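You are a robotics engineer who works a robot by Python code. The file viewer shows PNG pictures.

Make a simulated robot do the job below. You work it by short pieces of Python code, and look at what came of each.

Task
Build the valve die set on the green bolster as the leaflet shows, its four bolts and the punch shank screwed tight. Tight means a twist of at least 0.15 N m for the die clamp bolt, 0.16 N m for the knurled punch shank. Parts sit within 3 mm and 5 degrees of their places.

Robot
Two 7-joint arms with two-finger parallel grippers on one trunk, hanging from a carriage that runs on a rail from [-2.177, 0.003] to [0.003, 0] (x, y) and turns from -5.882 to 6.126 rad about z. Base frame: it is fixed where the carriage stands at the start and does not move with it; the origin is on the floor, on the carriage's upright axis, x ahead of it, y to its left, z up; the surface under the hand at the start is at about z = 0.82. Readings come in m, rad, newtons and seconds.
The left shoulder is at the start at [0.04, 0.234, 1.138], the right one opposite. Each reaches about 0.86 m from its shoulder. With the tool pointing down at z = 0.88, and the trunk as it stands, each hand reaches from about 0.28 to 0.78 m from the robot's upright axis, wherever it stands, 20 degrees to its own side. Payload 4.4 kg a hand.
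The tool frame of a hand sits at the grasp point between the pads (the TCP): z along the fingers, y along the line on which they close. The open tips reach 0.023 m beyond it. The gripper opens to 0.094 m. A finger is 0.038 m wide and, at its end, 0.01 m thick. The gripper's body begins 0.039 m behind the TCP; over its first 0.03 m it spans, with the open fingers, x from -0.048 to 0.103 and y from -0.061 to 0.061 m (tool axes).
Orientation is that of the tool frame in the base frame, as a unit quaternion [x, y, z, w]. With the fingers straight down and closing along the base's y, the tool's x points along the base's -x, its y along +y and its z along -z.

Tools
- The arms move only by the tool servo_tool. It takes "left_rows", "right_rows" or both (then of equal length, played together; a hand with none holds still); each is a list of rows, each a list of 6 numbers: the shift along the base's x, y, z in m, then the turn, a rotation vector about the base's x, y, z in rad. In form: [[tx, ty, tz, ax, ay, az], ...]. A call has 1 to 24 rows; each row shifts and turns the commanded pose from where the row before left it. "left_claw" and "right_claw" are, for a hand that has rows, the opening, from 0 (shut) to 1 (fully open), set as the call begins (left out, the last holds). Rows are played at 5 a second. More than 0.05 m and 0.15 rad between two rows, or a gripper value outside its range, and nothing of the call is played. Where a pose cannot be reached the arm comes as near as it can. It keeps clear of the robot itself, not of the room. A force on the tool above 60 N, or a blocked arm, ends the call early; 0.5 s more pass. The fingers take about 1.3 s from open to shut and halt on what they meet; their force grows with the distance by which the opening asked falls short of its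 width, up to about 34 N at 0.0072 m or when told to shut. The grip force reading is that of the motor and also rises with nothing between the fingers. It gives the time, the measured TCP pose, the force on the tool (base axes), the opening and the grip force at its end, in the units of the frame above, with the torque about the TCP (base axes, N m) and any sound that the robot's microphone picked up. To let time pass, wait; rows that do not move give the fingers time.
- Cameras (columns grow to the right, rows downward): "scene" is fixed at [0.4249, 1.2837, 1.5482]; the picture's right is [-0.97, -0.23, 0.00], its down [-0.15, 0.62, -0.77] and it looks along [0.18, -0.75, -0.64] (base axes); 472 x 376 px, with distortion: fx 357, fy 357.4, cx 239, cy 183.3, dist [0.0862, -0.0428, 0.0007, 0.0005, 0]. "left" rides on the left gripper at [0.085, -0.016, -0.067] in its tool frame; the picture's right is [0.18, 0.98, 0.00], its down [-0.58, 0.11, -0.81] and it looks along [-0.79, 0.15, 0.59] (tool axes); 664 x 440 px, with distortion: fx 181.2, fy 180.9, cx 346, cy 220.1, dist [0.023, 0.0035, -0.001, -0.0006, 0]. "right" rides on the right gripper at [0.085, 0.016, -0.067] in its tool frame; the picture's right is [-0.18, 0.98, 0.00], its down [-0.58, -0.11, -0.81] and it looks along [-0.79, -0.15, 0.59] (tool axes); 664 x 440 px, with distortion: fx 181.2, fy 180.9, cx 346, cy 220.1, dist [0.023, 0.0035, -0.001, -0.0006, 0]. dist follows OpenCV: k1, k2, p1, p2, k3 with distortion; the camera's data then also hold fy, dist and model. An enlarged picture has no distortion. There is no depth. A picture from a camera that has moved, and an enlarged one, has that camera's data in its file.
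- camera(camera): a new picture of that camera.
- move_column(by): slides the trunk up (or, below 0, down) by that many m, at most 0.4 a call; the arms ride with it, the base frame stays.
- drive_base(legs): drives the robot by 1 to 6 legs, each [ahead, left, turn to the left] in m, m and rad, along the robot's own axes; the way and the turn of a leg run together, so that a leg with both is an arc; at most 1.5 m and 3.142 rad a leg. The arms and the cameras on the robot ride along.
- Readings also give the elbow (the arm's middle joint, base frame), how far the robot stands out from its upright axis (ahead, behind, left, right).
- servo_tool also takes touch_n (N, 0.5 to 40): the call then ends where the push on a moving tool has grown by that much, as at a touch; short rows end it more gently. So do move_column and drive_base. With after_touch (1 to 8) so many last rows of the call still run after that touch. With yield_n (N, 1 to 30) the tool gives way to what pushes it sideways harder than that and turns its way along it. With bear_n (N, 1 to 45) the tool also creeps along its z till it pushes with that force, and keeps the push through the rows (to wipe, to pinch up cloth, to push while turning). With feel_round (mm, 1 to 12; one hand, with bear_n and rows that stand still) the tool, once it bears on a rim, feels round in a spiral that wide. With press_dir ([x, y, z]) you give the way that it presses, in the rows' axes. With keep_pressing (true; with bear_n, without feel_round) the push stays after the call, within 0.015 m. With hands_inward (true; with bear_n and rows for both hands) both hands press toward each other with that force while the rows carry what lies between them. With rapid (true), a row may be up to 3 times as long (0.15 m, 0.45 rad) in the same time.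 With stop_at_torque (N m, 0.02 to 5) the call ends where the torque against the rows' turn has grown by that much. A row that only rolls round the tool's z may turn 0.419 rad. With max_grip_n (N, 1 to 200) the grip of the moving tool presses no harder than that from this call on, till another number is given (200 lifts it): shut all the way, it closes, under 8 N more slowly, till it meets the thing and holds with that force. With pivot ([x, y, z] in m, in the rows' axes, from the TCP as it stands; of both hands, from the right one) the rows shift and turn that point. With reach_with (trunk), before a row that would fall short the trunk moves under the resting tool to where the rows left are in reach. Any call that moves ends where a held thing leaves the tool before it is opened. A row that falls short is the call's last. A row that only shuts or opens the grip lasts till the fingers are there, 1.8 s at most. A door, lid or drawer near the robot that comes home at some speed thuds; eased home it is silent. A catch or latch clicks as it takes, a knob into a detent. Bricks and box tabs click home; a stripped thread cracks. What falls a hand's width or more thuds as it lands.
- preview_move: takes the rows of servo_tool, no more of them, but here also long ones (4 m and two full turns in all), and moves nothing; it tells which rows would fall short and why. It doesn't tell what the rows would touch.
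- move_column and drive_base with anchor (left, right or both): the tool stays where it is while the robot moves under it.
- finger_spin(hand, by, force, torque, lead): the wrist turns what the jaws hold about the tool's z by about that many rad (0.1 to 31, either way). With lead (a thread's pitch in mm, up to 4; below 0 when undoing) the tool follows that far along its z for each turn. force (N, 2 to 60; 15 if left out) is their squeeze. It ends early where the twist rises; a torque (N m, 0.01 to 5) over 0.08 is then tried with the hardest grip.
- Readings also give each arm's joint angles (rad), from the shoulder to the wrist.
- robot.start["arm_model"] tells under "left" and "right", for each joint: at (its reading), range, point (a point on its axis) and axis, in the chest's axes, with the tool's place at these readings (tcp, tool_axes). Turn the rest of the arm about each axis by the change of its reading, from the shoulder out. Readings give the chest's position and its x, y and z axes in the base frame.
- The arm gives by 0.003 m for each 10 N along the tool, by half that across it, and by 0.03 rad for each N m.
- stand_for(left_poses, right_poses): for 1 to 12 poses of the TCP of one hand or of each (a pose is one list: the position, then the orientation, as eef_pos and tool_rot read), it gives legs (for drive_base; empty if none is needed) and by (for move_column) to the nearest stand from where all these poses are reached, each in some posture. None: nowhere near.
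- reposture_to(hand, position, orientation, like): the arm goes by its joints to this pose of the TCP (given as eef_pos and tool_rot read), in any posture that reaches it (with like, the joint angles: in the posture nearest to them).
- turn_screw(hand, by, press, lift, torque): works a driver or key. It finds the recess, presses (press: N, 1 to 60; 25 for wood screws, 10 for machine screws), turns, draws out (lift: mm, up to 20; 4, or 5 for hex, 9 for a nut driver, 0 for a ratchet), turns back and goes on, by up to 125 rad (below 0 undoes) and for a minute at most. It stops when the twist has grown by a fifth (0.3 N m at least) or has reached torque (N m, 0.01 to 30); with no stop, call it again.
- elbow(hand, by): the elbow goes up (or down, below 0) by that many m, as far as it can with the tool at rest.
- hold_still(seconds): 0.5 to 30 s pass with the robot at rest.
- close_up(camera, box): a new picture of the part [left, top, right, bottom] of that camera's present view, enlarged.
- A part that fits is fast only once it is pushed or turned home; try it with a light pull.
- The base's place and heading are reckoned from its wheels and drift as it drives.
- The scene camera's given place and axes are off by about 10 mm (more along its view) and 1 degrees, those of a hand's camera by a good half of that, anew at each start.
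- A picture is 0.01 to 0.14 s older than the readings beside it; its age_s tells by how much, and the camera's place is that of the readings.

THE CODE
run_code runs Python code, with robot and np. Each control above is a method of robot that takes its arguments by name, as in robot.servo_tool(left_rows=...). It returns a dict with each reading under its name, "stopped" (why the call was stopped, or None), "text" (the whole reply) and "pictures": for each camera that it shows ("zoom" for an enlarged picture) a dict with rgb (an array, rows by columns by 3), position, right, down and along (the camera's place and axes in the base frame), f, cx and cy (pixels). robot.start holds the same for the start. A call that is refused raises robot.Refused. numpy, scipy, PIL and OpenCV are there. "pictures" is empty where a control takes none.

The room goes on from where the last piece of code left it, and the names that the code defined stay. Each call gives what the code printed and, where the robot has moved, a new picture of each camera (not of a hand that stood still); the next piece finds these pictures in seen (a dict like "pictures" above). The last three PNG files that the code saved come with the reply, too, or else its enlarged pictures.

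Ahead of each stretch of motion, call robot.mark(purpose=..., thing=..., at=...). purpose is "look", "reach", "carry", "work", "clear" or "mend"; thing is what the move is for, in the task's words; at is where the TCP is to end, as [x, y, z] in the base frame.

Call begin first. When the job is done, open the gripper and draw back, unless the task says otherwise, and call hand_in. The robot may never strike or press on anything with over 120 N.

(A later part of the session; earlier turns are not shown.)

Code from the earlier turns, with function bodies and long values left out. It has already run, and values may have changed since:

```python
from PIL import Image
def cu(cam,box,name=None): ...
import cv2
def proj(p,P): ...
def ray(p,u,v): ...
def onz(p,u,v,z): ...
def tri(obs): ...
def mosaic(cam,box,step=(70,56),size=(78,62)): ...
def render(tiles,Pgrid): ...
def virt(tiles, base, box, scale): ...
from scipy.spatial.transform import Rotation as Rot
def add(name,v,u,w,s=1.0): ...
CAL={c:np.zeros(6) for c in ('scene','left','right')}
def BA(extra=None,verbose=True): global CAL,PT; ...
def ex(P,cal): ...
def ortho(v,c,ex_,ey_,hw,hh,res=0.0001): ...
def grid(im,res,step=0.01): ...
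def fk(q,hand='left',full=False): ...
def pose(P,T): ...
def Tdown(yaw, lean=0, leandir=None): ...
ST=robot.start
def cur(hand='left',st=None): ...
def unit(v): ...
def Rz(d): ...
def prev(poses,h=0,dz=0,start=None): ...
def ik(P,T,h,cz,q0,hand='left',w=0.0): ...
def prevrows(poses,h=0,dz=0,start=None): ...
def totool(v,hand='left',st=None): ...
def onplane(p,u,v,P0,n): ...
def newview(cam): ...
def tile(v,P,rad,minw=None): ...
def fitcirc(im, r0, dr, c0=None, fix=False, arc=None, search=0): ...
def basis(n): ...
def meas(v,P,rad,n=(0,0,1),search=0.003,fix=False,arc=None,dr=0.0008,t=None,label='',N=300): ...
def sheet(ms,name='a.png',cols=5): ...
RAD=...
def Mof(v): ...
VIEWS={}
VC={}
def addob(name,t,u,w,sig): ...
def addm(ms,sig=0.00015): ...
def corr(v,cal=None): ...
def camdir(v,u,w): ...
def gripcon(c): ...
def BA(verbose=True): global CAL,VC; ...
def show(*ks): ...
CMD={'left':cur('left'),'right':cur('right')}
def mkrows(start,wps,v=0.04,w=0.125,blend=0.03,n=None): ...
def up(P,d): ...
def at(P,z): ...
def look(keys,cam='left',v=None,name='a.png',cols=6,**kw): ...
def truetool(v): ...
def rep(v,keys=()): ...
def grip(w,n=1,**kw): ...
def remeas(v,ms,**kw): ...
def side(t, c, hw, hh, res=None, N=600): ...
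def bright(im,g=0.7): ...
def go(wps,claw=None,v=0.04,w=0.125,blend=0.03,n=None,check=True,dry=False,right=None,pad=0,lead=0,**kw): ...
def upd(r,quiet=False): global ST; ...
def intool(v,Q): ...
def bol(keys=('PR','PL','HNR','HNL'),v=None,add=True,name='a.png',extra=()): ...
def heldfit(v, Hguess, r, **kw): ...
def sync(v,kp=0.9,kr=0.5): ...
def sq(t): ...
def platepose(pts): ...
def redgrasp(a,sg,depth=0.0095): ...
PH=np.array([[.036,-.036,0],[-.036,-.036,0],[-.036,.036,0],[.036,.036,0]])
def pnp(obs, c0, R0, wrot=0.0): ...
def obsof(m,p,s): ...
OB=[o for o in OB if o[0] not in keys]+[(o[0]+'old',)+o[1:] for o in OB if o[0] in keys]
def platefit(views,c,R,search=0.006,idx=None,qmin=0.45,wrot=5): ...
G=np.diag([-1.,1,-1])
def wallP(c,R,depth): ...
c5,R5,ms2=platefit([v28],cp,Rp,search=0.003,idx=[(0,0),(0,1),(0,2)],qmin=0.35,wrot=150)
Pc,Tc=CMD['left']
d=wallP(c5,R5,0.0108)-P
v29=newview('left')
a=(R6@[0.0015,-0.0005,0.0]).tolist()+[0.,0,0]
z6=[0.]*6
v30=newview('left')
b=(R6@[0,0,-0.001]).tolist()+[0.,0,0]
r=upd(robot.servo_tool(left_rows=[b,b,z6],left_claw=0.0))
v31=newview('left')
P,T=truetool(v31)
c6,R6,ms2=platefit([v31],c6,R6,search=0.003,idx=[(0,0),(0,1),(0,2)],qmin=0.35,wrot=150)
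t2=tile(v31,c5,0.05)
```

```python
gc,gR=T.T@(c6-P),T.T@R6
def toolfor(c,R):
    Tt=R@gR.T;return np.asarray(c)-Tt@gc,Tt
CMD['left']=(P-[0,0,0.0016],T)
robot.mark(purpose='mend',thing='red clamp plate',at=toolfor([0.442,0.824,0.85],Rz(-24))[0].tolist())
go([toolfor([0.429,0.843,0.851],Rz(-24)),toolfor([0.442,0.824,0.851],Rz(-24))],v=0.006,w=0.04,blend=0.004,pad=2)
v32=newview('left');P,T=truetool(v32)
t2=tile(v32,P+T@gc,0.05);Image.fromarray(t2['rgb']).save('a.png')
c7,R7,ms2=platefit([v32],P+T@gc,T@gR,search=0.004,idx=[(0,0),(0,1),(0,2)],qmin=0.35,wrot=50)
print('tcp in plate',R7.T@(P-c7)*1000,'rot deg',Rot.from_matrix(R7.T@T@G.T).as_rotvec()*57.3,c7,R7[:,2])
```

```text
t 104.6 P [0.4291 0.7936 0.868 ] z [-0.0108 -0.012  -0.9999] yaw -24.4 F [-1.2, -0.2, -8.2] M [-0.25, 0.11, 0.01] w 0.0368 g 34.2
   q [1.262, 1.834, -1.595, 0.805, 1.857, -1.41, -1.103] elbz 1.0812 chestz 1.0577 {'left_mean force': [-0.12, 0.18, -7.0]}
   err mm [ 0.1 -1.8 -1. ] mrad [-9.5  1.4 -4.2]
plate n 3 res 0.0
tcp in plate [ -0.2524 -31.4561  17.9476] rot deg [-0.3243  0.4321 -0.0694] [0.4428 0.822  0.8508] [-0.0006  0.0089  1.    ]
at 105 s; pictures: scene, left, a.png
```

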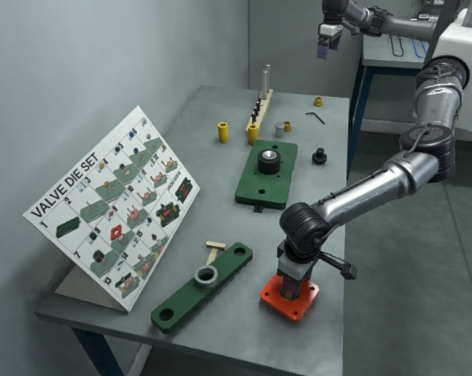

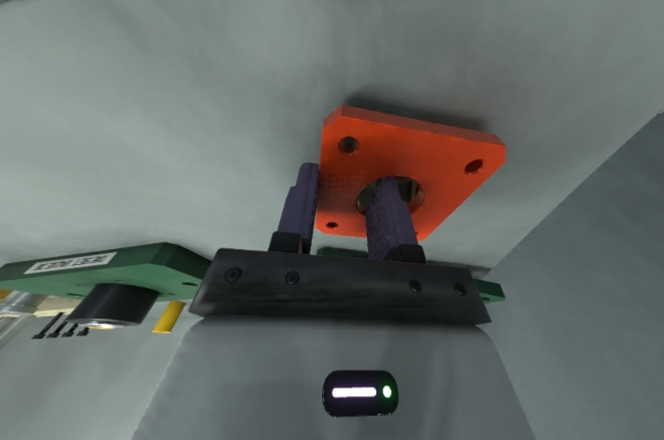

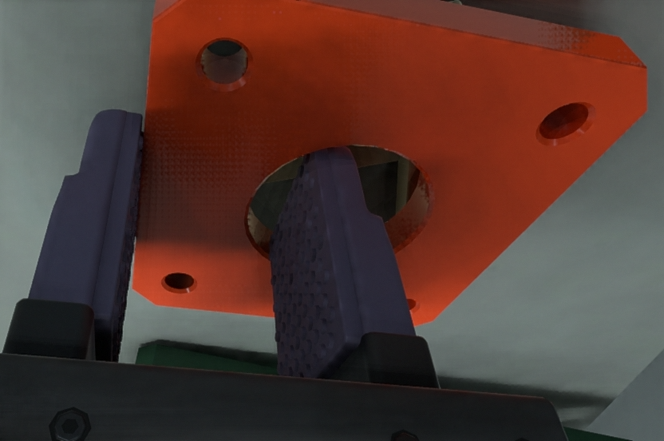

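```python
gc,gR=T.T@(c7-P),T.T@R7
hb=np.array([PT[k] for k in('HFR','HNR','HNL','HFL')]);CB=hb.mean(0);d=PT['PL']-PT['PR'];BY=np.degrees(np.arctan2(-d[0],d[1]));print(CB,PT['C'],BY,hb-CB)
CMD['left']=(P,T)
robot.mark(purpose='carry',thing='red clamp plate',at=toolfor(at(CB,0.907),Rz(BY))[0].tolist())
go([toolfor([0.452,0.79,0.905],Rz(-22)),toolfor([0.51,0.60,0.935],Rz(-10)),toolfor(at(CB,0.935)+[-0.003,0.012,0],Rz(BY)),toolfor(at(CB,0.917),Rz(BY))],v=0.027,blend=0.03)
v33,ms=bol(('PR','HNR','HNL'));P,T=truetool(v33);rep(v33)
c8,R8,ms2=platefit([v33],P+T@gc,T@gR,search=0.002,idx=[(0,0),(0,1),(0,2)],qmin=0.35,wrot=50)
print('tcp in plate',R8.T@(P-c8)*1000,'plate-C',(c8-CB)*1000,'rot deg',Rot.from_matrix(R8@Rz(-BY)).as_rotvec()*57.3)
vs=newview('scene');c9,R9,ms3=platefit([vs],c8,R8,search=0.002,idx=[(0,2),(0,3)],qmin=0.3,wrot=500);print([np.round((m['Q']-(c8+R8@PH[i]))*1000,1) for m,i in zip(ms3,(2,3))])
sheet(ms+ms2+ms3,cols=4)
```

```text
[0.5647 0.4    0.8489] [0.5648 0.4002 0.8427] 0.03236127028347608 [[ 0.0361 -0.036   0.    ]
 [-0.0361 -0.0361 -0.    ]
 [-0.0361  0.036   0.    ]
 [ 0.0361  0.0361 -0.    ]]
t 108.9 P [0.564  0.3689 0.9356] z [-0.012  -0.01   -0.9999] yaw -0.2 F [0.0, -0.2, -7.3] M [-0.26, -0.02, 0.04] w 0.0368 g 34.1
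   q [1.127, 1.574, -1.021, 1.841, 1.614, -1.676, 0.644] elbz 1.0628 chestz 1.0576 {}
   err mm [-0.4  0.3  0.7] mrad [-4.3  4.5 -3.3]
[('PR', [-0.2, -0.7], 0.96), ('HNR', [-0.1, -0.5], 0.97), ('HNL', [-0.1, -0.4], 0.88)]
cal [ 1.6215 -0.2831 -2.2407  5.1197 -7.7912 -0.4631] g [0.0494 1.1806 0.0867] rms 0.45 bad []
true-cmd mm [-0.   0.9 -0.4] mrad [-3.5  3.4 -3.6]
plate n 3 res 0.0
tcp in plate [ -0.246  -31.478   17.8926] plate-C [ 0.0199  0.8479 67.6027] rot deg [-0.2637  0.2035 -0.1793]
plate n 2 res 0.6
[array([-0.2,  6.7,  5.9]), array([-0.4,  7.3,  5.8])]
at 109 s; pictures: scene, left, a.png
```

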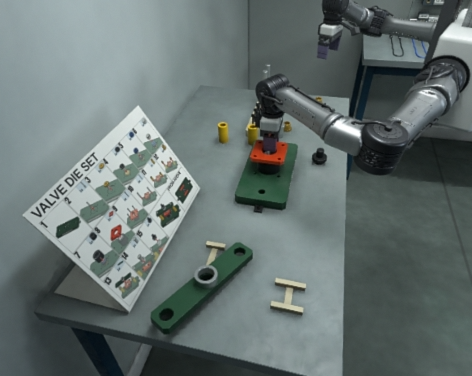

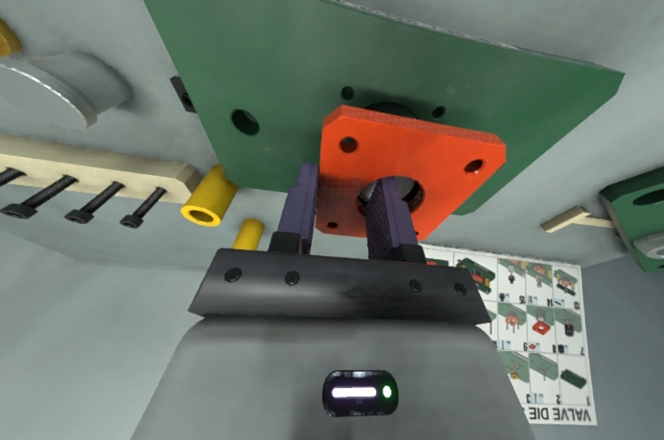

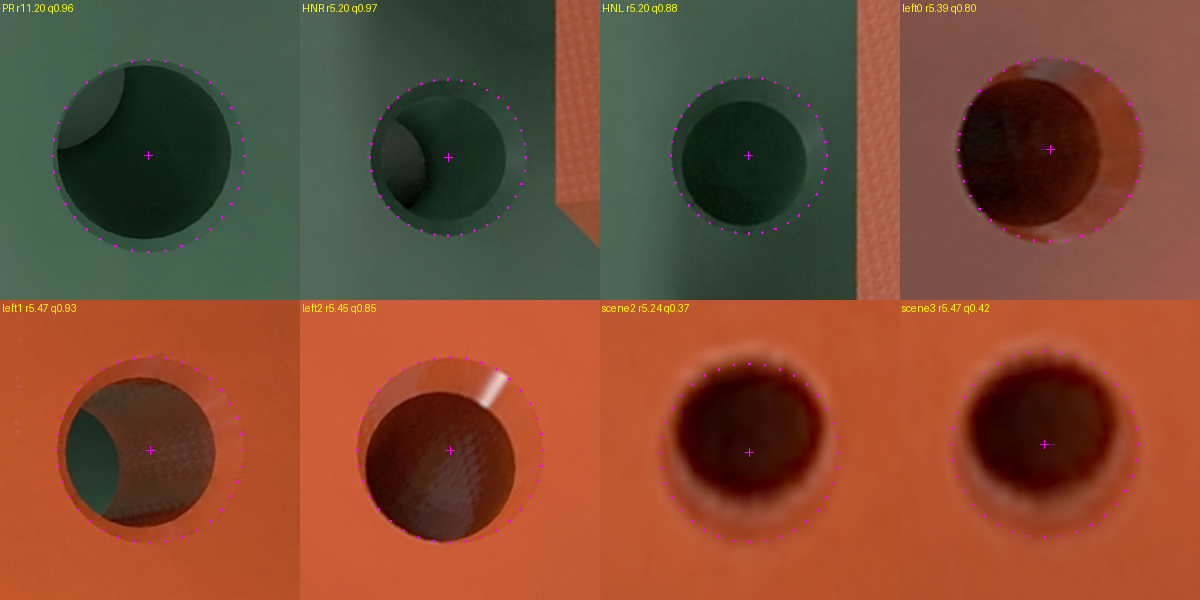

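```python
gc,gR=T.T@(c8-P),T.T@R8;sync(v33,kp=0.7,kr=0.7)
go([toolfor(at(CB,0.914),Rz(BY)),toolfor(at(CB,0.903),Rz(BY))],v=0.003,blend=0.001,touch_n=9)
v34,ms=bol(('PR',),add=False);P,T=truetool(v34)
c8,R8,ms2=platefit([v34],P+T@gc,T@gR,search=0.002,idx=[(0,0),(0,1),(0,2)],qmin=0.35,wrot=50)
print('plate-C',(c8-CB)*1000,'rot deg',Rot.from_matrix(R8@Rz(-BY)).as_rotvec()*57.3)
vs=newview('scene');t=tile(vs,at(CB,0.89),0.05);t2=tile(v34,at(CB,0.9),0.05)
Image.fromarray(np.hstack([cv2.resize(t['rgb'],(565,450)),cv2.resize(t2['rgb'],(679,450))])).save('a.png')
```

```text
t 110.8 P [0.5634 0.3681 0.926 ] z [-0.004 -0.004 -1.   ] yaw 0.2 F [-0.1, -0.8, -4.9] M [-0.26, -0.05, 0.01] w 0.0368 g 33.7
   q [1.11, 1.578, -1.03, 1.852, 1.602, -1.648, 0.656] elbz 1.0636 chestz 1.0576 {'stopped in row 7 (left hand)': "the force on the tool changed by as much as was asked; the commanded pose now lies on the row's line, as far along as the tool got"}
STOPPED stopped in row 7 (left hand): the force on the tool changed by as much as was asked; the commanded pose now lies on the row's line, as far along as the tool got
[('PR', [-0.1, -0.4], 0.88)]
plate n 3 res 0.0
plate-C [-1.0596 -0.1298 59.2981] rot deg [-0.0195 -0.0163  0.2267]
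at 111 s; pictures: scene, left, a.png
```

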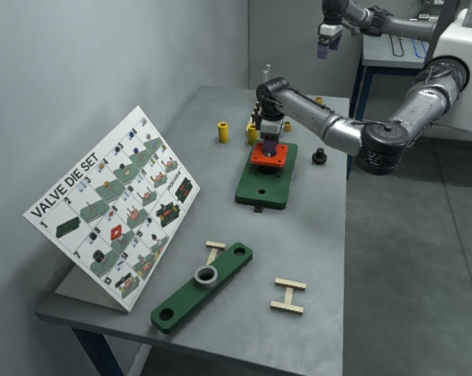

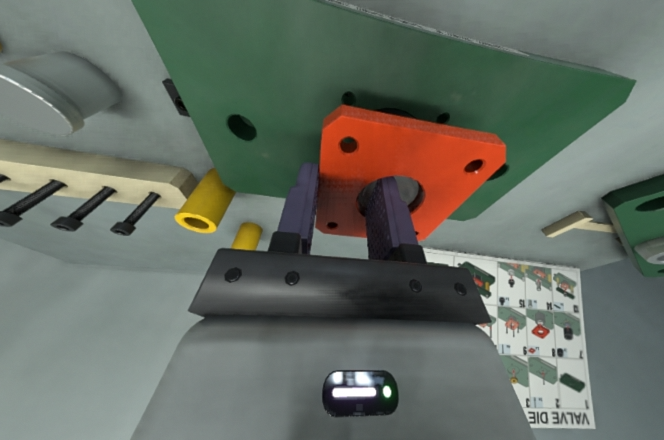

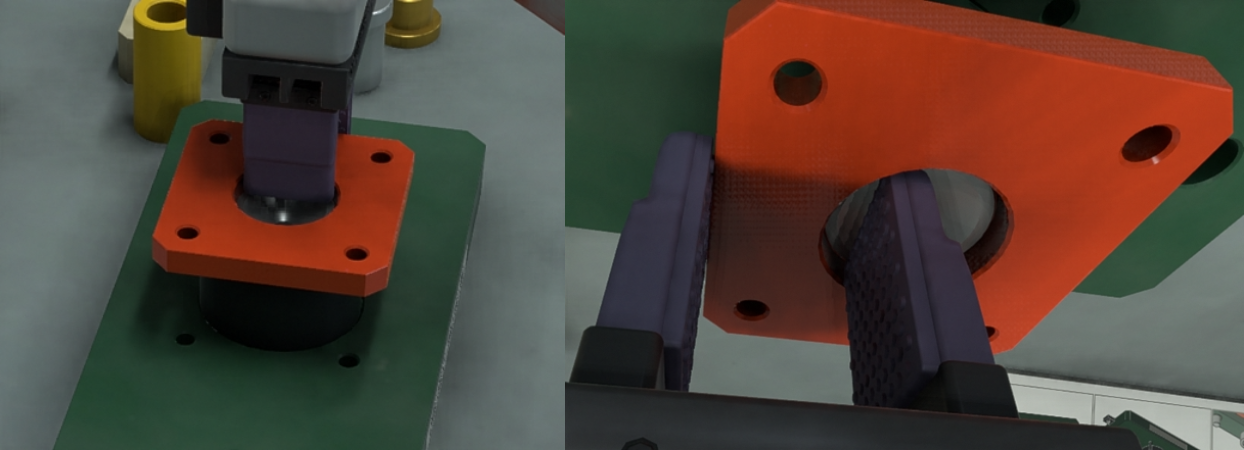

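```python
CMD['left']=(P,Tdown(0));p0=P
robot.mark(purpose='reach',thing='die clamp bolt',at=at(PT['b4'],0.912).tolist())
go([(at(p0,0.948),None)],claw=0.05,lead=2,v=0.015)
go([(at(PT['b4'],0.955)+[-0.01,0.02,0],Tdown(0)),(at(PT['b4'],0.932),Tdown(0))],claw=0.026,blend=0.02)
RAD.update(b1=.0058,b2=.0058,b3=.0058,b4=.0058)
v35,ms=look(['b4','b3'],dr=0.0005)
vs=newview('scene');cP,RPl,ms3=platefit([vs],at(CB,0.907),Rz(BY),search=0.002,qmin=0.3,wrot=500);print((cP-CB)*1000,Rot.from_matrix(RPl).as_rotvec()*57.3)
t2=tile(v35,up(PT['b4'],-0.02),0.025)
sheet(ms+[sq(t2)]+ms3,cols=4)
```

```text
t 113.5 P [0.5622 0.3676 0.9467] z [-0.004 -0.004 -1.   ] yaw 0.2 F [0.5, -0.2, -0.3] M [0.03, 0.02, 0.0] w 0.0498 g 0.1
   q [1.134, 1.574, -0.993, 1.852, 1.618, -1.709, 0.663] elbz 1.063 chestz 1.0577 {}
   err mm [-1.3 -0.9 -1.3] mrad [-4.  4.  4.]
t 115.6 P [0.664  0.1675 0.9298] z [-0.006 -0.004 -1.   ] yaw 0.2 F [-0.2, 0.5, -0.7] M [0.01, 0.02, 0.01] w 0.0256 g 0.0
   q [1.316, 0.986, -1.098, 1.555, 1.429, -1.826, 0.901] elbz 1.0167 chestz 1.0588 {}
   err mm [-0.7 -2.1 -2.2] mrad [-4.  6.  4.]
b4 [-0.3  0.6]; b3 [-0.2  0.7]; 
plate n 3 res 0.4
[ 0.13    3.8057 61.6067] [0.0701 0.14   0.2671]
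at 116 s; pictures: scene, left, a.png
```

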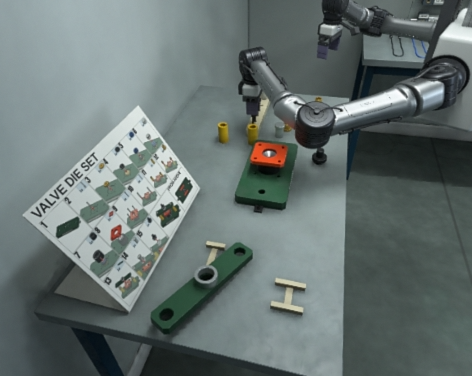

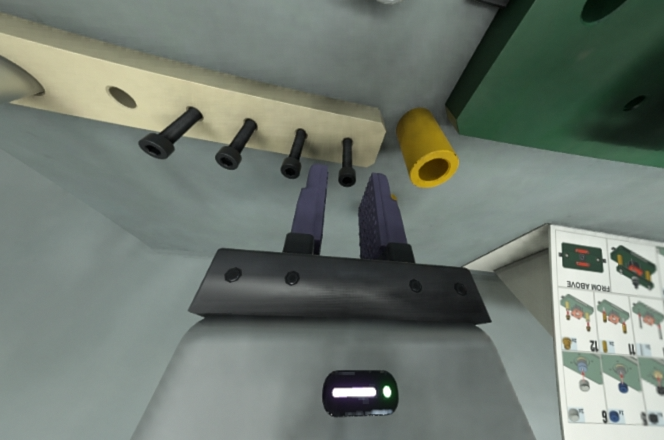

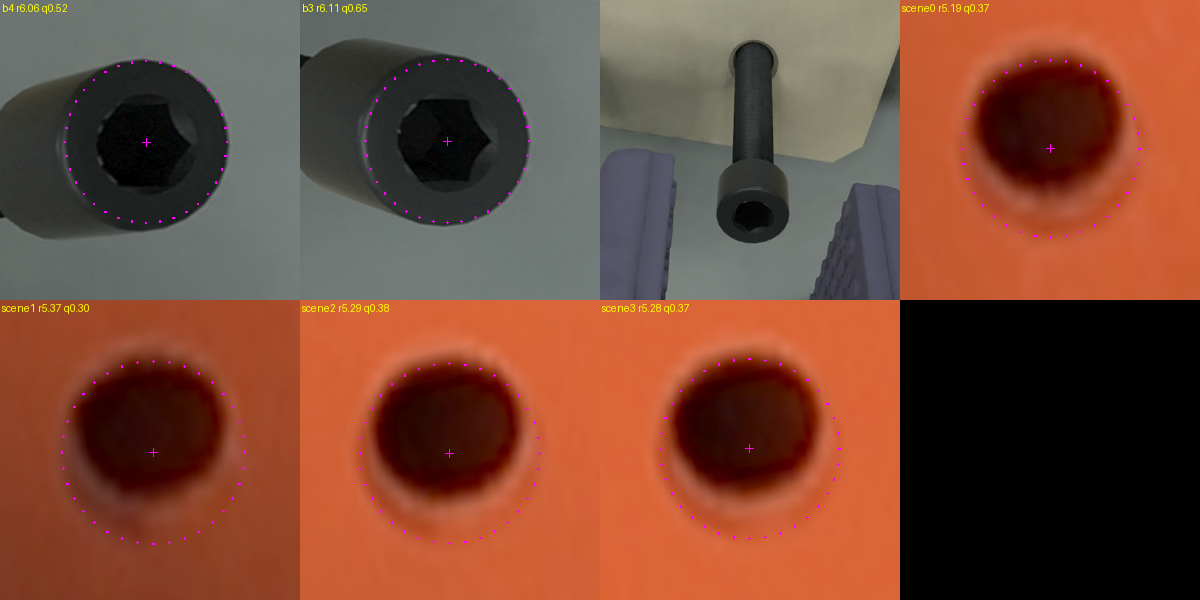

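```python
RAD.update(b1=.006,b2=.006,b3=.006,b4=.006)
addm(ms);BA(False);rep(v35,['b4']);sync(v35,kp=0.8,kr=0.6)
go([(at(PT['b4'],0.922),Tdown(0)),(up(PT['b4'],0.017),None)],v=0.008,blend=0.003)
grip(0)
v36=newview('left');m1,H,H2=heldfit(v36,intool(v36,PT['b4']),0.006,dr=0.0004,search=0.0015)
t2=tile(v36,up(PT['b4'],-0.02),0.025)
sheet([m1,sq(t2)])
```

```text
cal [ 1.6182 -0.2666 -2.1147  5.243  -7.6839 -0.4307] g [0.1136 1.1836 0.1317] rms 0.45 bad []
true-cmd mm [ 0.4 -1.2 -2.4] mrad [-3.5  6.9  5.5]
b4 [0.6647 0.1698 0.8966] in tool [ 0.2  1.5 33.1]
t 116.6 P [0.6634 0.1694 0.9148] z [-0.006 -0.004 -1.   ] yaw 0.3 F [-0.3, -0.5, 0.4] M [0.02, -0.04, 0.01] w 0.0256 g 0.1
   q [1.286, 0.991, -1.101, 1.557, 1.417, -1.796, 0.895] elbz 1.01 chestz 1.0588 {}
   err mm [-1.3 -0.4  1.2] mrad [-4.  6.  6.]
t 117.3 P [0.6633 0.1692 0.9147] z [-0.008  0.    -1.   ] yaw -0.0 F [0.5, -0.7, 0.4] M [-0.02, -0.01, -0.02] w 0.0115 g 33.7
   q [1.288, 0.99, -1.103, 1.557, 1.414, -1.799, 0.89] elbz 1.01 chestz 1.0588 {'left_mean force': [-0.21, -0.24, -0.09]}
held in tool [ 1.02 -0.1  17.18] r 6.13 q 0.57 by size [ 2.85 -0.41 15.37]
at 117 s; pictures: scene, left, a.png
```

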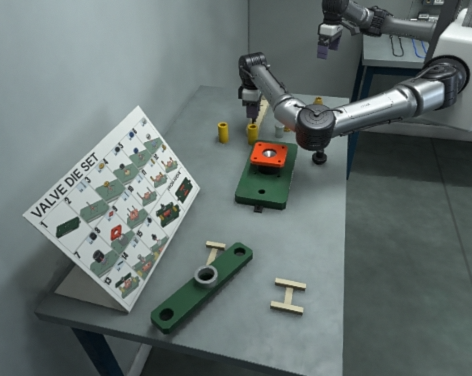

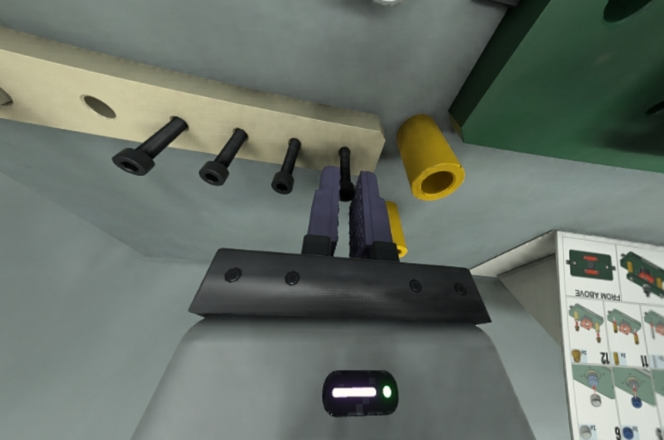

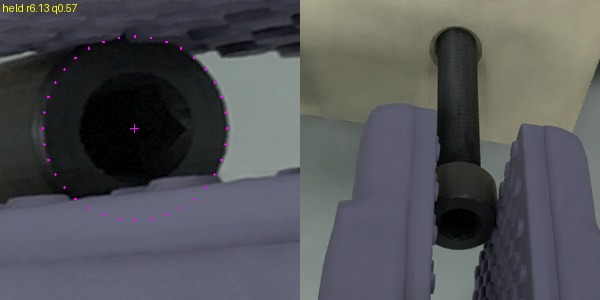

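```python
robot.mark(purpose='carry',thing='die clamp bolt',at=at(PT['HFR'],0.939).tolist())
p0=CMD['left'][0];T=Tdown(0);tgt=at(PT['HFR']-T@H,1.003)
go([(at(p0,0.975),T),(at(p0,1.018)+[-0.015,0.04,0],T),(at(tgt,1.018)+[0.005,-0.012,0],T),(tgt,T)],blend=0.02)
def platelook(v,idx):
    c,R,ms=platefit([v],at(CB,0.907),Rz(BY+0.2),search=0.002,idx=[(0,i) for i in idx],qmin=0.35,wrot=300);return c,R,ms
v37,ms=bol(('PR','PL'),add=False);
ms2=[meas(v37,at(CB,0.907)+Rz(BY)@PH[i],0.00545,label=f'p{i}',dr=0.0005,search=0.002) for i in range(4)]
print([(np.round((m['Q']-at(CB,0.907)-Rz(BY)@PH[i])*1000,1),round(m['r']*1000,2),round(m['q'],2)) for i,m in enumerate(ms2)])
sheet(ms+ms2,cols=6)
def sides(v,c,hw=0.015,hh=0.03,name='b.png',g=0.6,step=0.005):
    vs=newview('scene');t=tile(vs,c,hh*0.8);t2=tile(v,c,hh*0.8)
    im,a,res=side(t,c,hw,hh,res=0.0001);im2,a2,_=side(t2,c,hw,hh,res=0.0001);print('axes',a,a2)
    Image.fromarray(np.hstack([grid(bright(im,g),res,step),grid(bright(im2,g),res,step)])).save(name);return t,t2,a,a2
S=sides(v37,at(PT['HFR'],0.93),hh=0.035)
```

```text
t 119.5 P [0.6018 0.3655 1.0035] z [-0.008  0.    -1.   ] yaw -0.0 F [-0.3, 0.3, 0.5] M [0.0, -0.04, 0.03] w 0.0115 g 34.1
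   q [1.522, 1.443, -1.223, 1.672, 1.599, -1.874, 0.609] elbz 1.0682 chestz 1.0618 {}
   err mm [0.  1.3 0.5] mrad [0. 8. 0.]
[('PR', [-0.3, 0.8], 1.0), ('PL', [0.4, 0.3], 0.76)]
[(array([0.3, 1.4, 0. ]), np.float64(5.46), np.float64(0.7)), (array([0.2, 1.1, 0. ]), np.float64(5.46), np.float64(0.88)), (array([-0.1,  1. ,  0. ]), np.float64(5.47), np.float64(0.98)), (array([-0.1,  1.4,  0. ]), np.float64(5.47), np.float64(0.78))]
axes [-0.9837 -0.1795  0.    ] [ 0.1435 -0.9897  0.    ]
at 120 s; pictures: scene, left, a.png, b.png
```

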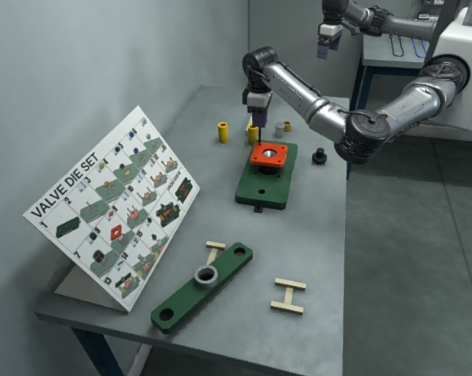

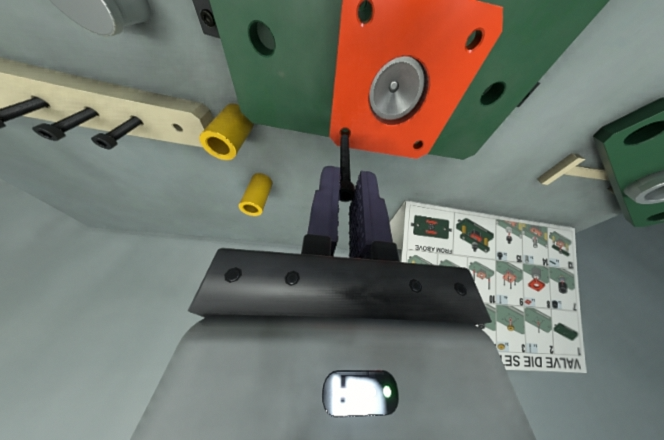

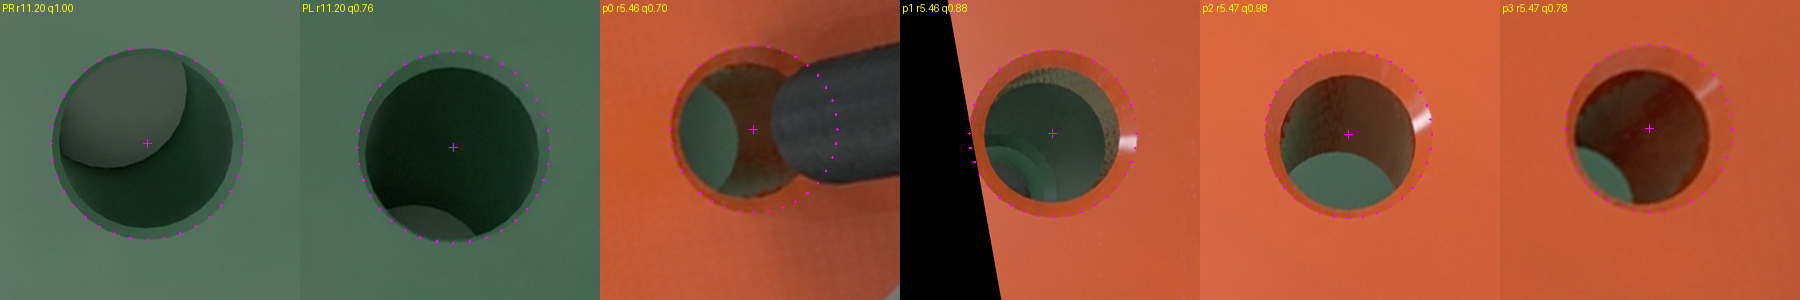

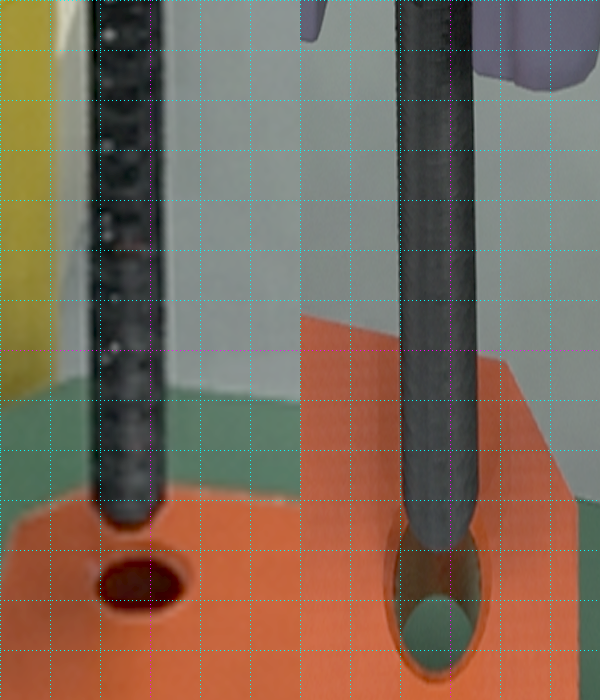

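```python
def nudge(pivot_tool,dxy,tilt):
    # shift a held part's point by dxy and turn about it; returns the new commanded pose
    Pc,Tc=CMD['left'];piv=Pc+Tc@np.asarray(pivot_tool);R=Rot.from_rotvec(tilt).as_matrix();Tn=R@Tc
    return piv+np.r_[dxy,0]-Tn@np.asarray(pivot_tool),Tn
Pn,Tn=nudge([0,0,0.089],[-0.0010,0.0001],[0.008,-0.005,0])
r=go([(up(Pn,-0.004),Tn),(up(Pn,-0.071),Tn)],v=0.005,blend=0.001,touch_n=6)
v38=newview('left');print(truetool(v38)[0]);S=sides(v38,at(PT['HFR'],0.885),hh=0.045,hw=0.02)
```

```text
t 123.2 P [0.5995 0.3637 0.938 ] z [ 0.002  0.006 -1.   ] yaw -0.1 F [-0.7, -0.8, 0.4] M [-0.05, 0.01, 0.02] w 0.0115 g 34.1
   q [1.396, 1.485, -1.278, 1.73, 1.569, -1.693, 0.618] elbz 1.0599 chestz 1.0618 {'stopped in row 16 (left hand)': "the force on the tool changed by as much as was asked; the commanded pose now lies on the row's line, as far along as the tool got"}
STOPPED stopped in row 16 (left hand): the force on the tool changed by as much as was asked; the commanded pose now lies on the row's line, as far along as the tool got
[0.6    0.3641 0.9375]
axes [-0.9837 -0.1795  0.    ] [ 0.1675 -0.9859  0.    ]
at 123 s; pictures: scene, left, b.png
```

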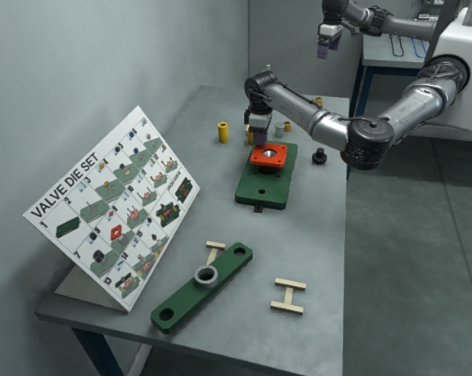

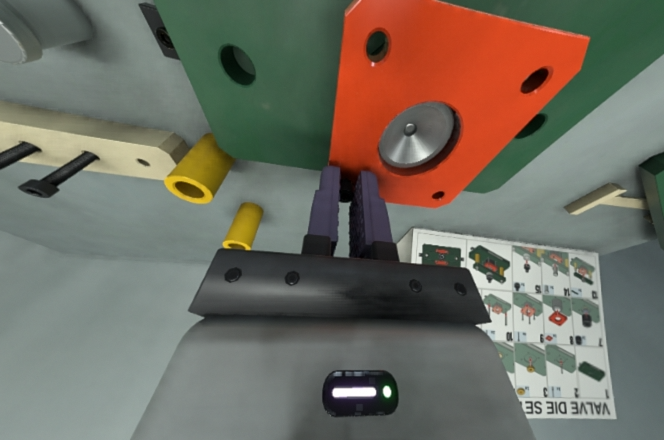

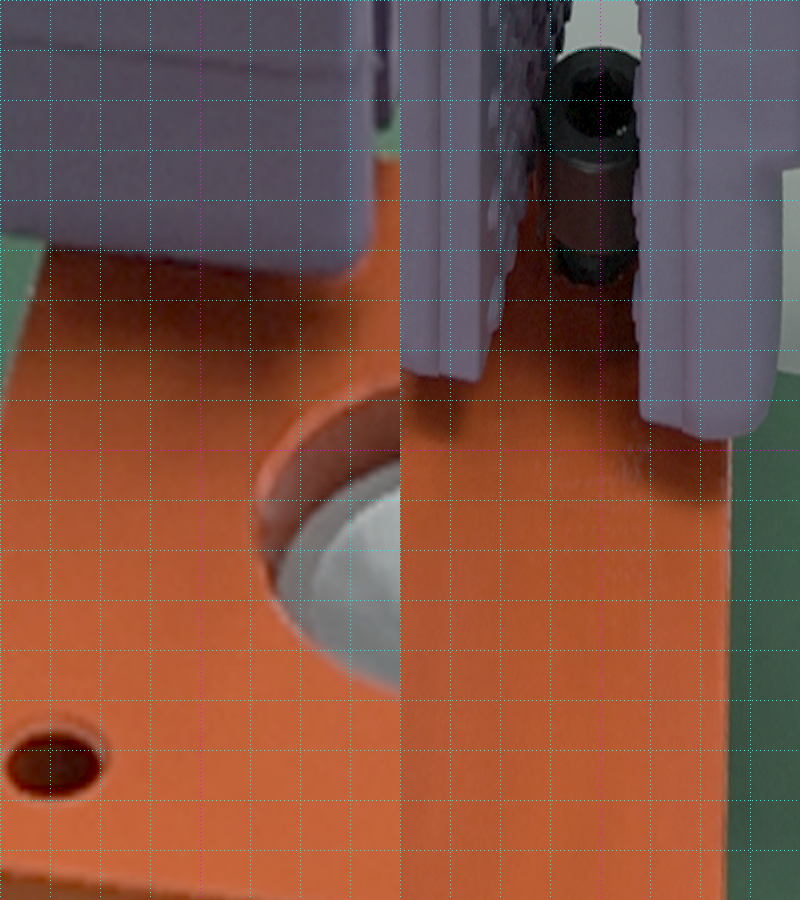

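```python
robot.mark(purpose='work',thing='die clamp bolt',at=at(PT['HFR'],0.932).tolist())
r=upd(robot.finger_spin(hand='left',by=14,lead=1.25,torque=0.06));print(r['stopped'])
def headz(v,xy,z0,rad=0.006,**kw):
    m=meas(v,at(xy,z0),rad,label='head',dr=0.0005,search=0.004,**kw);c=corr(v)['position'];d=m['Q']-c
    k=((np.asarray(xy)[:2]-c[:2])@d[:2])/(d[:2]@d[:2]);Q=c+k*d;print('head top z',round(Q[2],4),'lateral',np.round((Q[:2]-np.asarray(xy)[:2])*1000,1),'r',round(m['r']*k*1000,2),'q',round(m['q'],2));return m,Q[2]
v39=newview('left');m,z=headz(v39,PT['HFR'],0.918);t2=tile(v39,at(PT['HFR'],0.912),0.02);sheet([m,sq(t2)])
```

```text
t 168.2 P [0.5996 0.3632 0.9343] z [ 0.0025  0.0058 -1.    ] yaw -82.6 F [0.1, 0.0, 0.4] M [0.02, 0.01, -0.03] w 0.0199 g 0.1
   q [0.771, 1.435, -0.581, 1.731, 1.497, -1.778, -0.827] elbz 1.0331 chestz 1.0618 {'left_mean force': [-0.09, 0.02, -0.23], 'fingers rolled': 13.998, 'strokes': 6}
None
head top z 0.9184 lateral [-2.3 -0.7] r 6.05 q 0.65
at 168 s; pictures: scene, left, a.png
```

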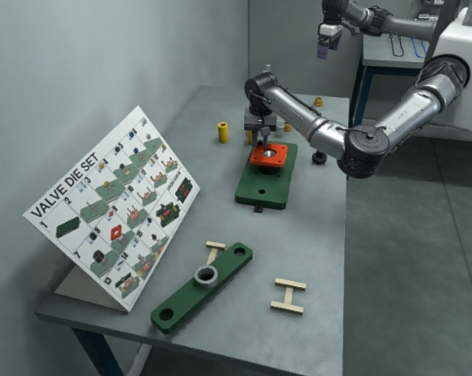

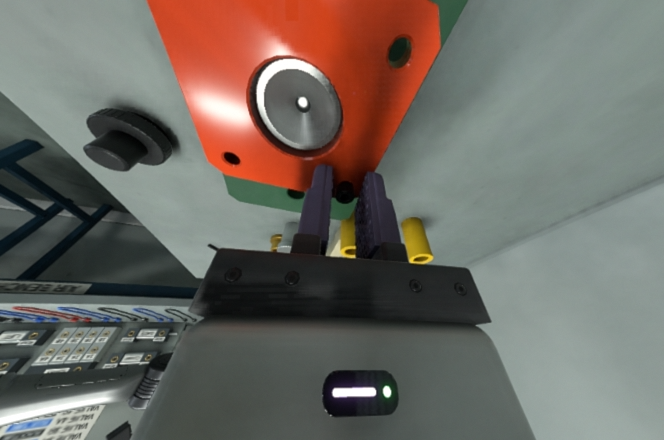

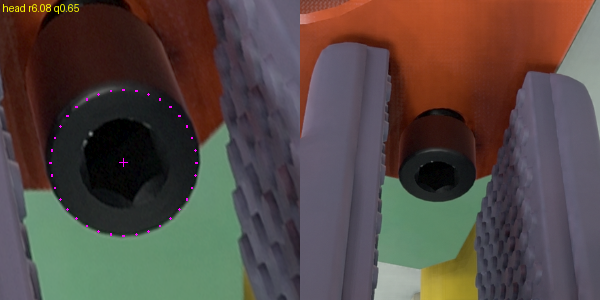

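```python
def hole(v,P,label,r=0.00545,**kw): return meas(v,P,r,label=label,dr=0.0005,search=0.003,**kw)
pm=[hole(v39,at(CB,0.907)+PH[i],f'p{i}') for i in (1,3)]+[meas(v39,at(CB,0.907),0.0235,label='pc',dr=0.0005,search=0.003),meas(v39,at(CB,0.9002),0.018,label='ins',dr=0.0005,search=0.003)]
print([(k['name'],np.round((k['Q']-CB)*1000,1),round(k['r']*1000,2),round(k['q'],2)) for k in pm+[m]])
im,a,res=side(t2,at(PT['HFR'],0.912),0.015,0.015,res=0.00005);print(a)
sheet(pm+[cv2.resize(bright(im,0.5),(300,300))])
```

```text
[('p1', array([-38.2, -37.4,  58.1]), np.float64(5.49), np.float64(0.78)), ('p3', array([34.1, 35.9, 58.1]), np.float64(5.52), np.float64(0.89)), ('pc', array([-2.1, -1.1, 58.1]), np.float64(23.4), np.float64(0.61)), ('ins', array([-2.1, -0.7, 51.3]), np.float64(17.89), np.float64(0.79)), ('head', array([ 33.9, -37.1,  69.1]), np.float64(6.08), np.float64(0.65))]
[-0.9479 -0.3184  0.    ]
at 168 s; pictures: a.png
```

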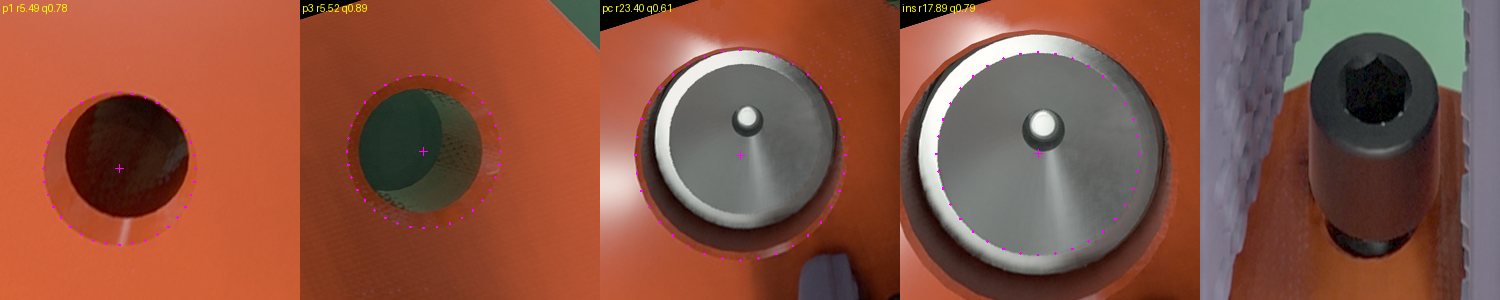

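```python
for i in range(4): PT[f'p{i}']=at(CB,0.907)+PH[i];RAD[f'p{i}']=0.00545
PT['ins']=at(CB,0.9002);RAD['ins']=0.018
addm(ms+ms2);addm(pm[:2]);BA();show('p0','p1','p2','p3','C')
r=upd(robot.finger_spin(hand='left',by=19,lead=1.25,torque=0.06));print(r['stopped'])
v40=newview('left');m,z=headz(v40,PT['HFR'],0.915);t2=tile(v40,at(PT['HFR'],0.912),0.02);vs=newview('scene');t=tile(vs,at(CB,0.9),0.05);sheet([m,sq(t2),sq(t)])
```

```text
cal [ 1.619  -0.2743 -1.9723  5.2974 -7.2314 -0.1973] g [0.069  1.1831 0.0731] rms 0.45 bad [('PR', 1, 2.6)]
view 34 [ 0.3 -0.3 -0.3 -0.2 -0.3 -0.2]
view 36 [-0.7  0.1  0.2  0.1  0.5  0.5]
view 54 [ 0.1  0.5 -0.3  0.4  0.   0.5]
view 58 [ 0.  -0.3  0.  -0.2 -0.  -0.2]
view 61 [-0.2 -0.3  0.3 -0.9 -0.1  1.7]
view 65 [ 0.7 -0.3  0.2 -0.2 -0.5  0.1]
grip [ 0.6 -0.2  0.3 -0.1 -0.4 -0.6 -0.1  0.2 -0.1  0.5 -0.1 -0.2]
p0 [0.6007 0.364  0.907 ]
p1 [0.5286 0.3646 0.9096]
p2 [0.5287 0.436  0.907 ]
p3 [0.5989 0.4359 0.9098]
C [0.5648 0.4004 0.8426]
t 251.6 P [0.5991 0.3631 0.9332] z [-0.0067  0.006  -1.    ] yaw -136.6 F [-0.2, 0.6, -0.2] M [0.04, 0.03, -0.01] w 0.0606 g 0.1
   q [0.628, 1.384, -0.393, 1.728, 1.456, -1.841, -1.775] elbz 1.0127 chestz 1.0618 {'left_mean force': [-0.05, -0.13, 0.04], 'fingers rolled': 13.84, 'strokes': 10}
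the twist at the wrist rose to the torque asked for
head top z 0.9175 lateral [-1.2  0.9] r 6.05 q 0.62
at 252 s; pictures: scene, left, a.png
```

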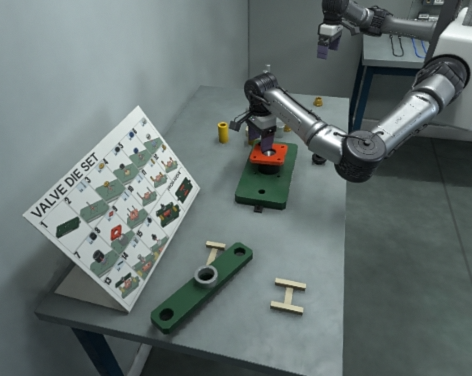

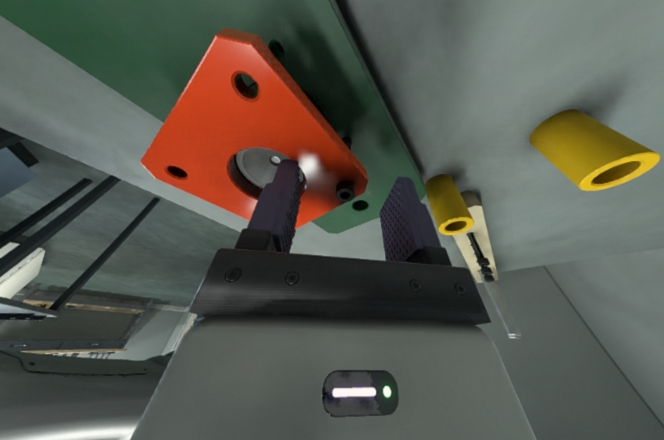

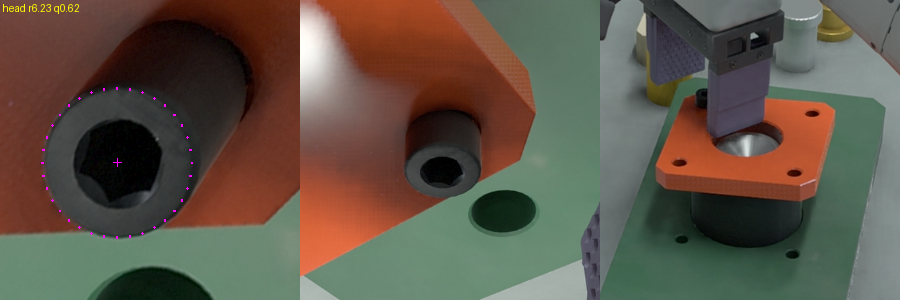

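```python
OB=[o for o in OB if o[0] not in('p0','p1','p2','p3')]
for i in range(4): PT[f'p{i}']=at(CB,0.907)+PH[i]
used={o[1] for o in OB};VIEWS={k:v for k,v in VIEWS.items() if k in used}
_,msb=bol(('PR','HFL'),v=v40);rep(v40)
pm=[hole(v40,PT[f'p{i}'],f'p{i}') for i in (2,3)]+[meas(v40,at(CB,0.907),0.0235,label='pc',dr=0.0005,search=0.003)]
print([(k['name'],np.round((k['Q']-CB)*1000,1),round(k['r']*1000,2),round(k['q'],2)) for k in pm])
m,z=headz(v40,PT['HFR'],0.915)
t3=tile(v40,at(CB,0.9)+[0.05,0,0],0.05);im=ortho(corr(t3),at(CB,0.9)+[0.05,0,0],[0,1,0],[0,0,-1],0.055,0.02,0.0001)
imS=ortho(corr(t),at(CB,0.9)+[0,0.05,0],[-1,0,0],[0,0,-1],0.055,0.02,0.0001)
Image.fromarray(np.vstack([grid(bright(im),0.0001,0.005),grid(bright(imS),0.0001,0.005)])).save('b.png')
sheet(msb+pm)
```

```text
[('PR', [-3.0, -2.2], 0.39), ('HFL', [-2.4, -1.9], 0.33)]
cal [ 1.5792 -0.2474 -3.3285  5.2986 -7.515  -0.1842] g [ 0.1727  1.3772 -0.3995] rms 0.47 bad [('PR', 1, 2.7)]
true-cmd mm [-0.1  0.1 -4.6] mrad [   -3.5    18.1 -2381.3]
[('p2', array([-38.8,  38.3,  58.1]), np.float64(5.54), np.float64(0.4)), ('p3', array([33.9, 36.9, 58.1]), np.float64(5.63), np.float64(0.63)), ('pc', array([-3.2, -0.1, 58.1]), np.float64(23.57), np.float64(0.36))]
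head top z 0.9153 lateral [-0.5  0.4] r 6.17 q 0.68
at 252 s; pictures: b.png, a.png
```

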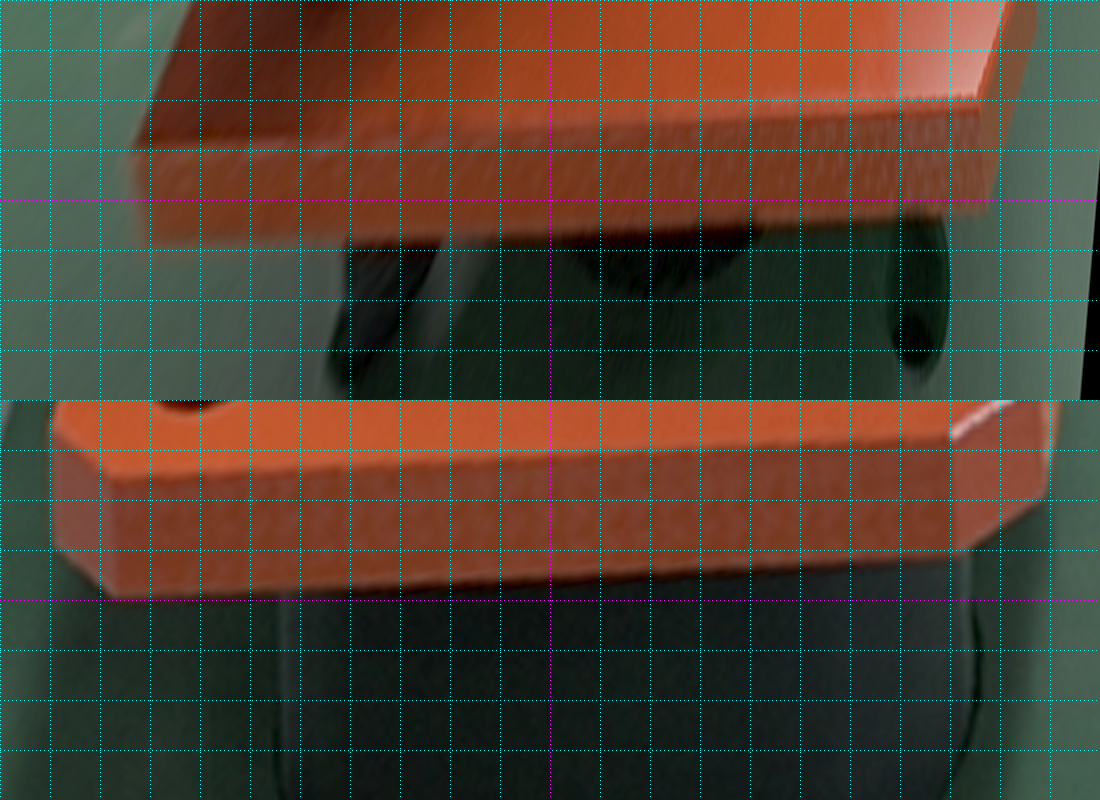

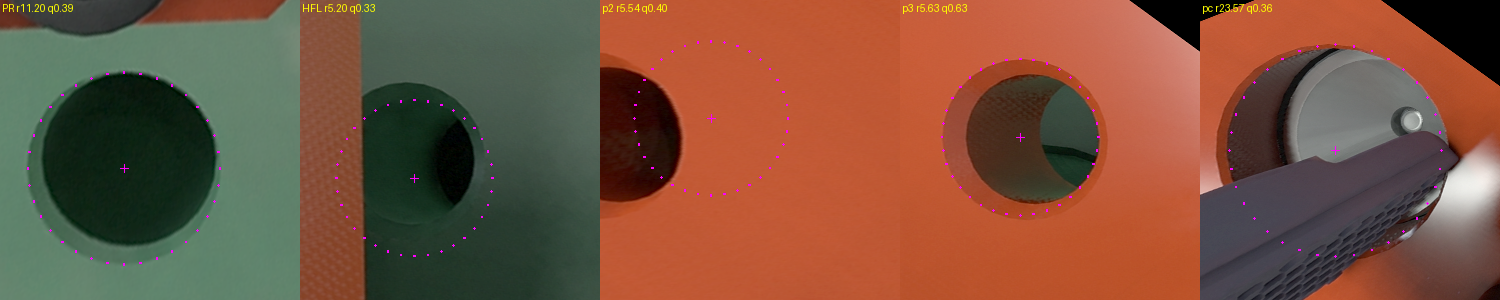

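```python
OB=[o for o in OB if o[1]!=v40['vid']];VC.pop(v40['vid']);VIEWS.pop(v40['vid']);BA(False)
msb=[meas(v40,PT['PR']+[-0.003,-0.002,0],0.0112,label='PR',dr=0.0005,search=0.001),meas(v40,PT['HFL']+[-0.0028,-0.0007,0],0.0052,label='HFL',dr=0.0004,search=0.0006,arc=(-110,110)),
     meas(v40,PT['sl1'],0.0168,label='sl1',dr=0.0005,search=0.005),meas(v40,PT['sl2'],0.0168,label='sl2',dr=0.0005,search=0.005)]
print([(k['name'],np.round((k['Q']-PT[k['name']])*1000,1),round(k['r']*1000,2),round(k['q'],2)) for k in msb]);sheet(msb)
```

```text
cal [ 1.5935 -0.292  -2.0275  5.087  -7.3927 -0.4454] g [0.0662 1.1962 0.0432] rms 0.46 bad [('PR', 1, 2.5)]
[('PR', array([-3.3, -2. ,  0. ]), np.float64(11.19), np.float64(0.82)), ('HFL', array([-3. , -0.6,  0. ]), np.float64(5.23), np.float64(0.85)), ('sl1', array([-2.3, -3.1,  0. ]), np.float64(17.21), np.float64(0.78)), ('sl2', array([-0.8, -2.6,  0. ]), np.float64(17.24), np.float64(0.93))]
at 252 s; pictures: a.png
```

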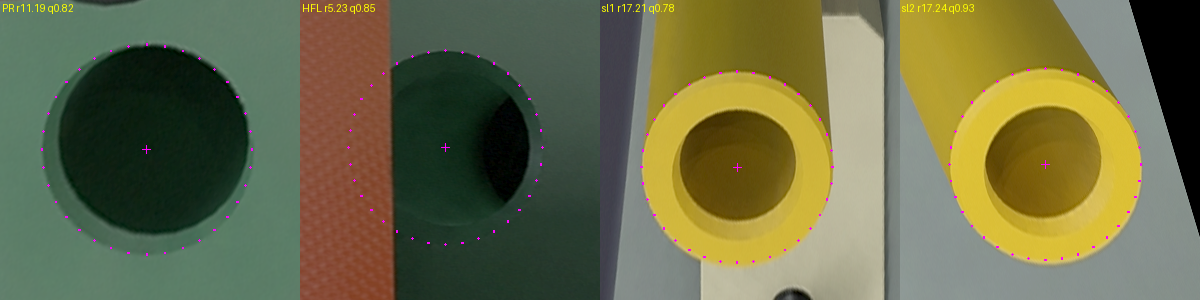

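```python
addm(msb)
mi2=meas(v39,PT['ins']+[-0.002,-0.0007,0],0.018,label='ins',dr=0.0005,search=0.001,t=None) if False else None
BA();rep(v40);show('C','PR','PL','HFR','sl1','sl2');print(gripcon(CAL['left'])[2])
print(ST['left_eef_pos'],truetool(v40)[0])
```

```text
cal [ 1.6271 -0.2754 -2.9196  5.0508 -7.548  -0.0026] g [ 0.1315  1.2837 -0.0287] rms 0.47 bad [('PR', 1, 2.7)]
view 34 [ 0.1 -0.2 -0.2 -0.2 -0.2 -0.1]
view 36 [-0.8  0.2  0.2  0.1  0.5  0.6]
view 54 [ 0.2  0.4 -0.2  0.3 -0.1  0.5]
view 58 [ 0.1 -0.4  0.2 -0.2 -0.1 -0.3]
view 61 [-0.1 -0.5  0.4 -0.9  0.   1.5]
view 66 [ 0.9 -0.3 -1.1  0.6 -1.1  0.1]
grip [ 0.6 -0.2  0.4 -0.1 -0.4 -0.6 -0.   0.2 -0.2  0.4  0.1 -0.4]
true-cmd mm [ 0.  -0.4 -5.5] mrad [   -3.3    18.  -2382.3]
C [0.5641 0.4001 0.8434]
PR [0.5639 0.2848 0.8497]
PL [0.564  0.5149 0.8496]
HFR [0.6    0.3639 0.8497]
sl1 [0.6516 0.2331 0.8869]
sl2 [0.7571 0.2421 0.8869]
[[ 0.0188 -0.0479  0.023 ]
 [ 0.0184  0.0477  0.023 ]
 [-0.0176 -0.0479  0.023 ]
 [-0.0191  0.0484  0.023 ]]
[0.5991, 0.3631, 0.9332] [0.5995 0.3633 0.9325]
at 252 s; pictures: none, as the robot has not moved
```

```python
hb=np.array([PT[k] for k in('HFR','HNR','HNL','HFL')]);CB=hb.mean(0)
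robot.mark(purpose='mend',thing='die clamp bolt',at=at(PT['HFR'],0.934).tolist())
r=upd(robot.finger_spin(hand='left',by=-4.6,lead=-1.25));print(r['stopped'])
def edgeview(name='b.png'):
    vs=newview('scene');t=tile(vs,at(CB,0.9)+[0,0.04,0],0.045)
    imS=ortho(corr(t),at(CB,0.9)+[0,0.05,0],[-1,0,0],[0,0,-1],0.055,0.015,0.0001);return grid(bright(imS),0.0001,0.005),t
im,t=edgeview();Image.fromarray(im).save('b.png')
```

```text
t 274.8 P [0.5995 0.3634 0.9331] z [-0.0063  0.0053 -1.    ] yaw -52.7 F [0.2, -0.9, -0.4] M [-0.01, -0.02, -0.01] w 0.0209 g 0.0
   q [0.6, 1.37, -0.347, 1.726, 1.44, -1.862, -0.312] elbz 1.0067 chestz 1.0616 {'left_mean force': [0.01, 0.02, 0.14], 'fingers rolled': -4.608, 'strokes': 3}
None
at 275 s; pictures: scene, left, b.png
```

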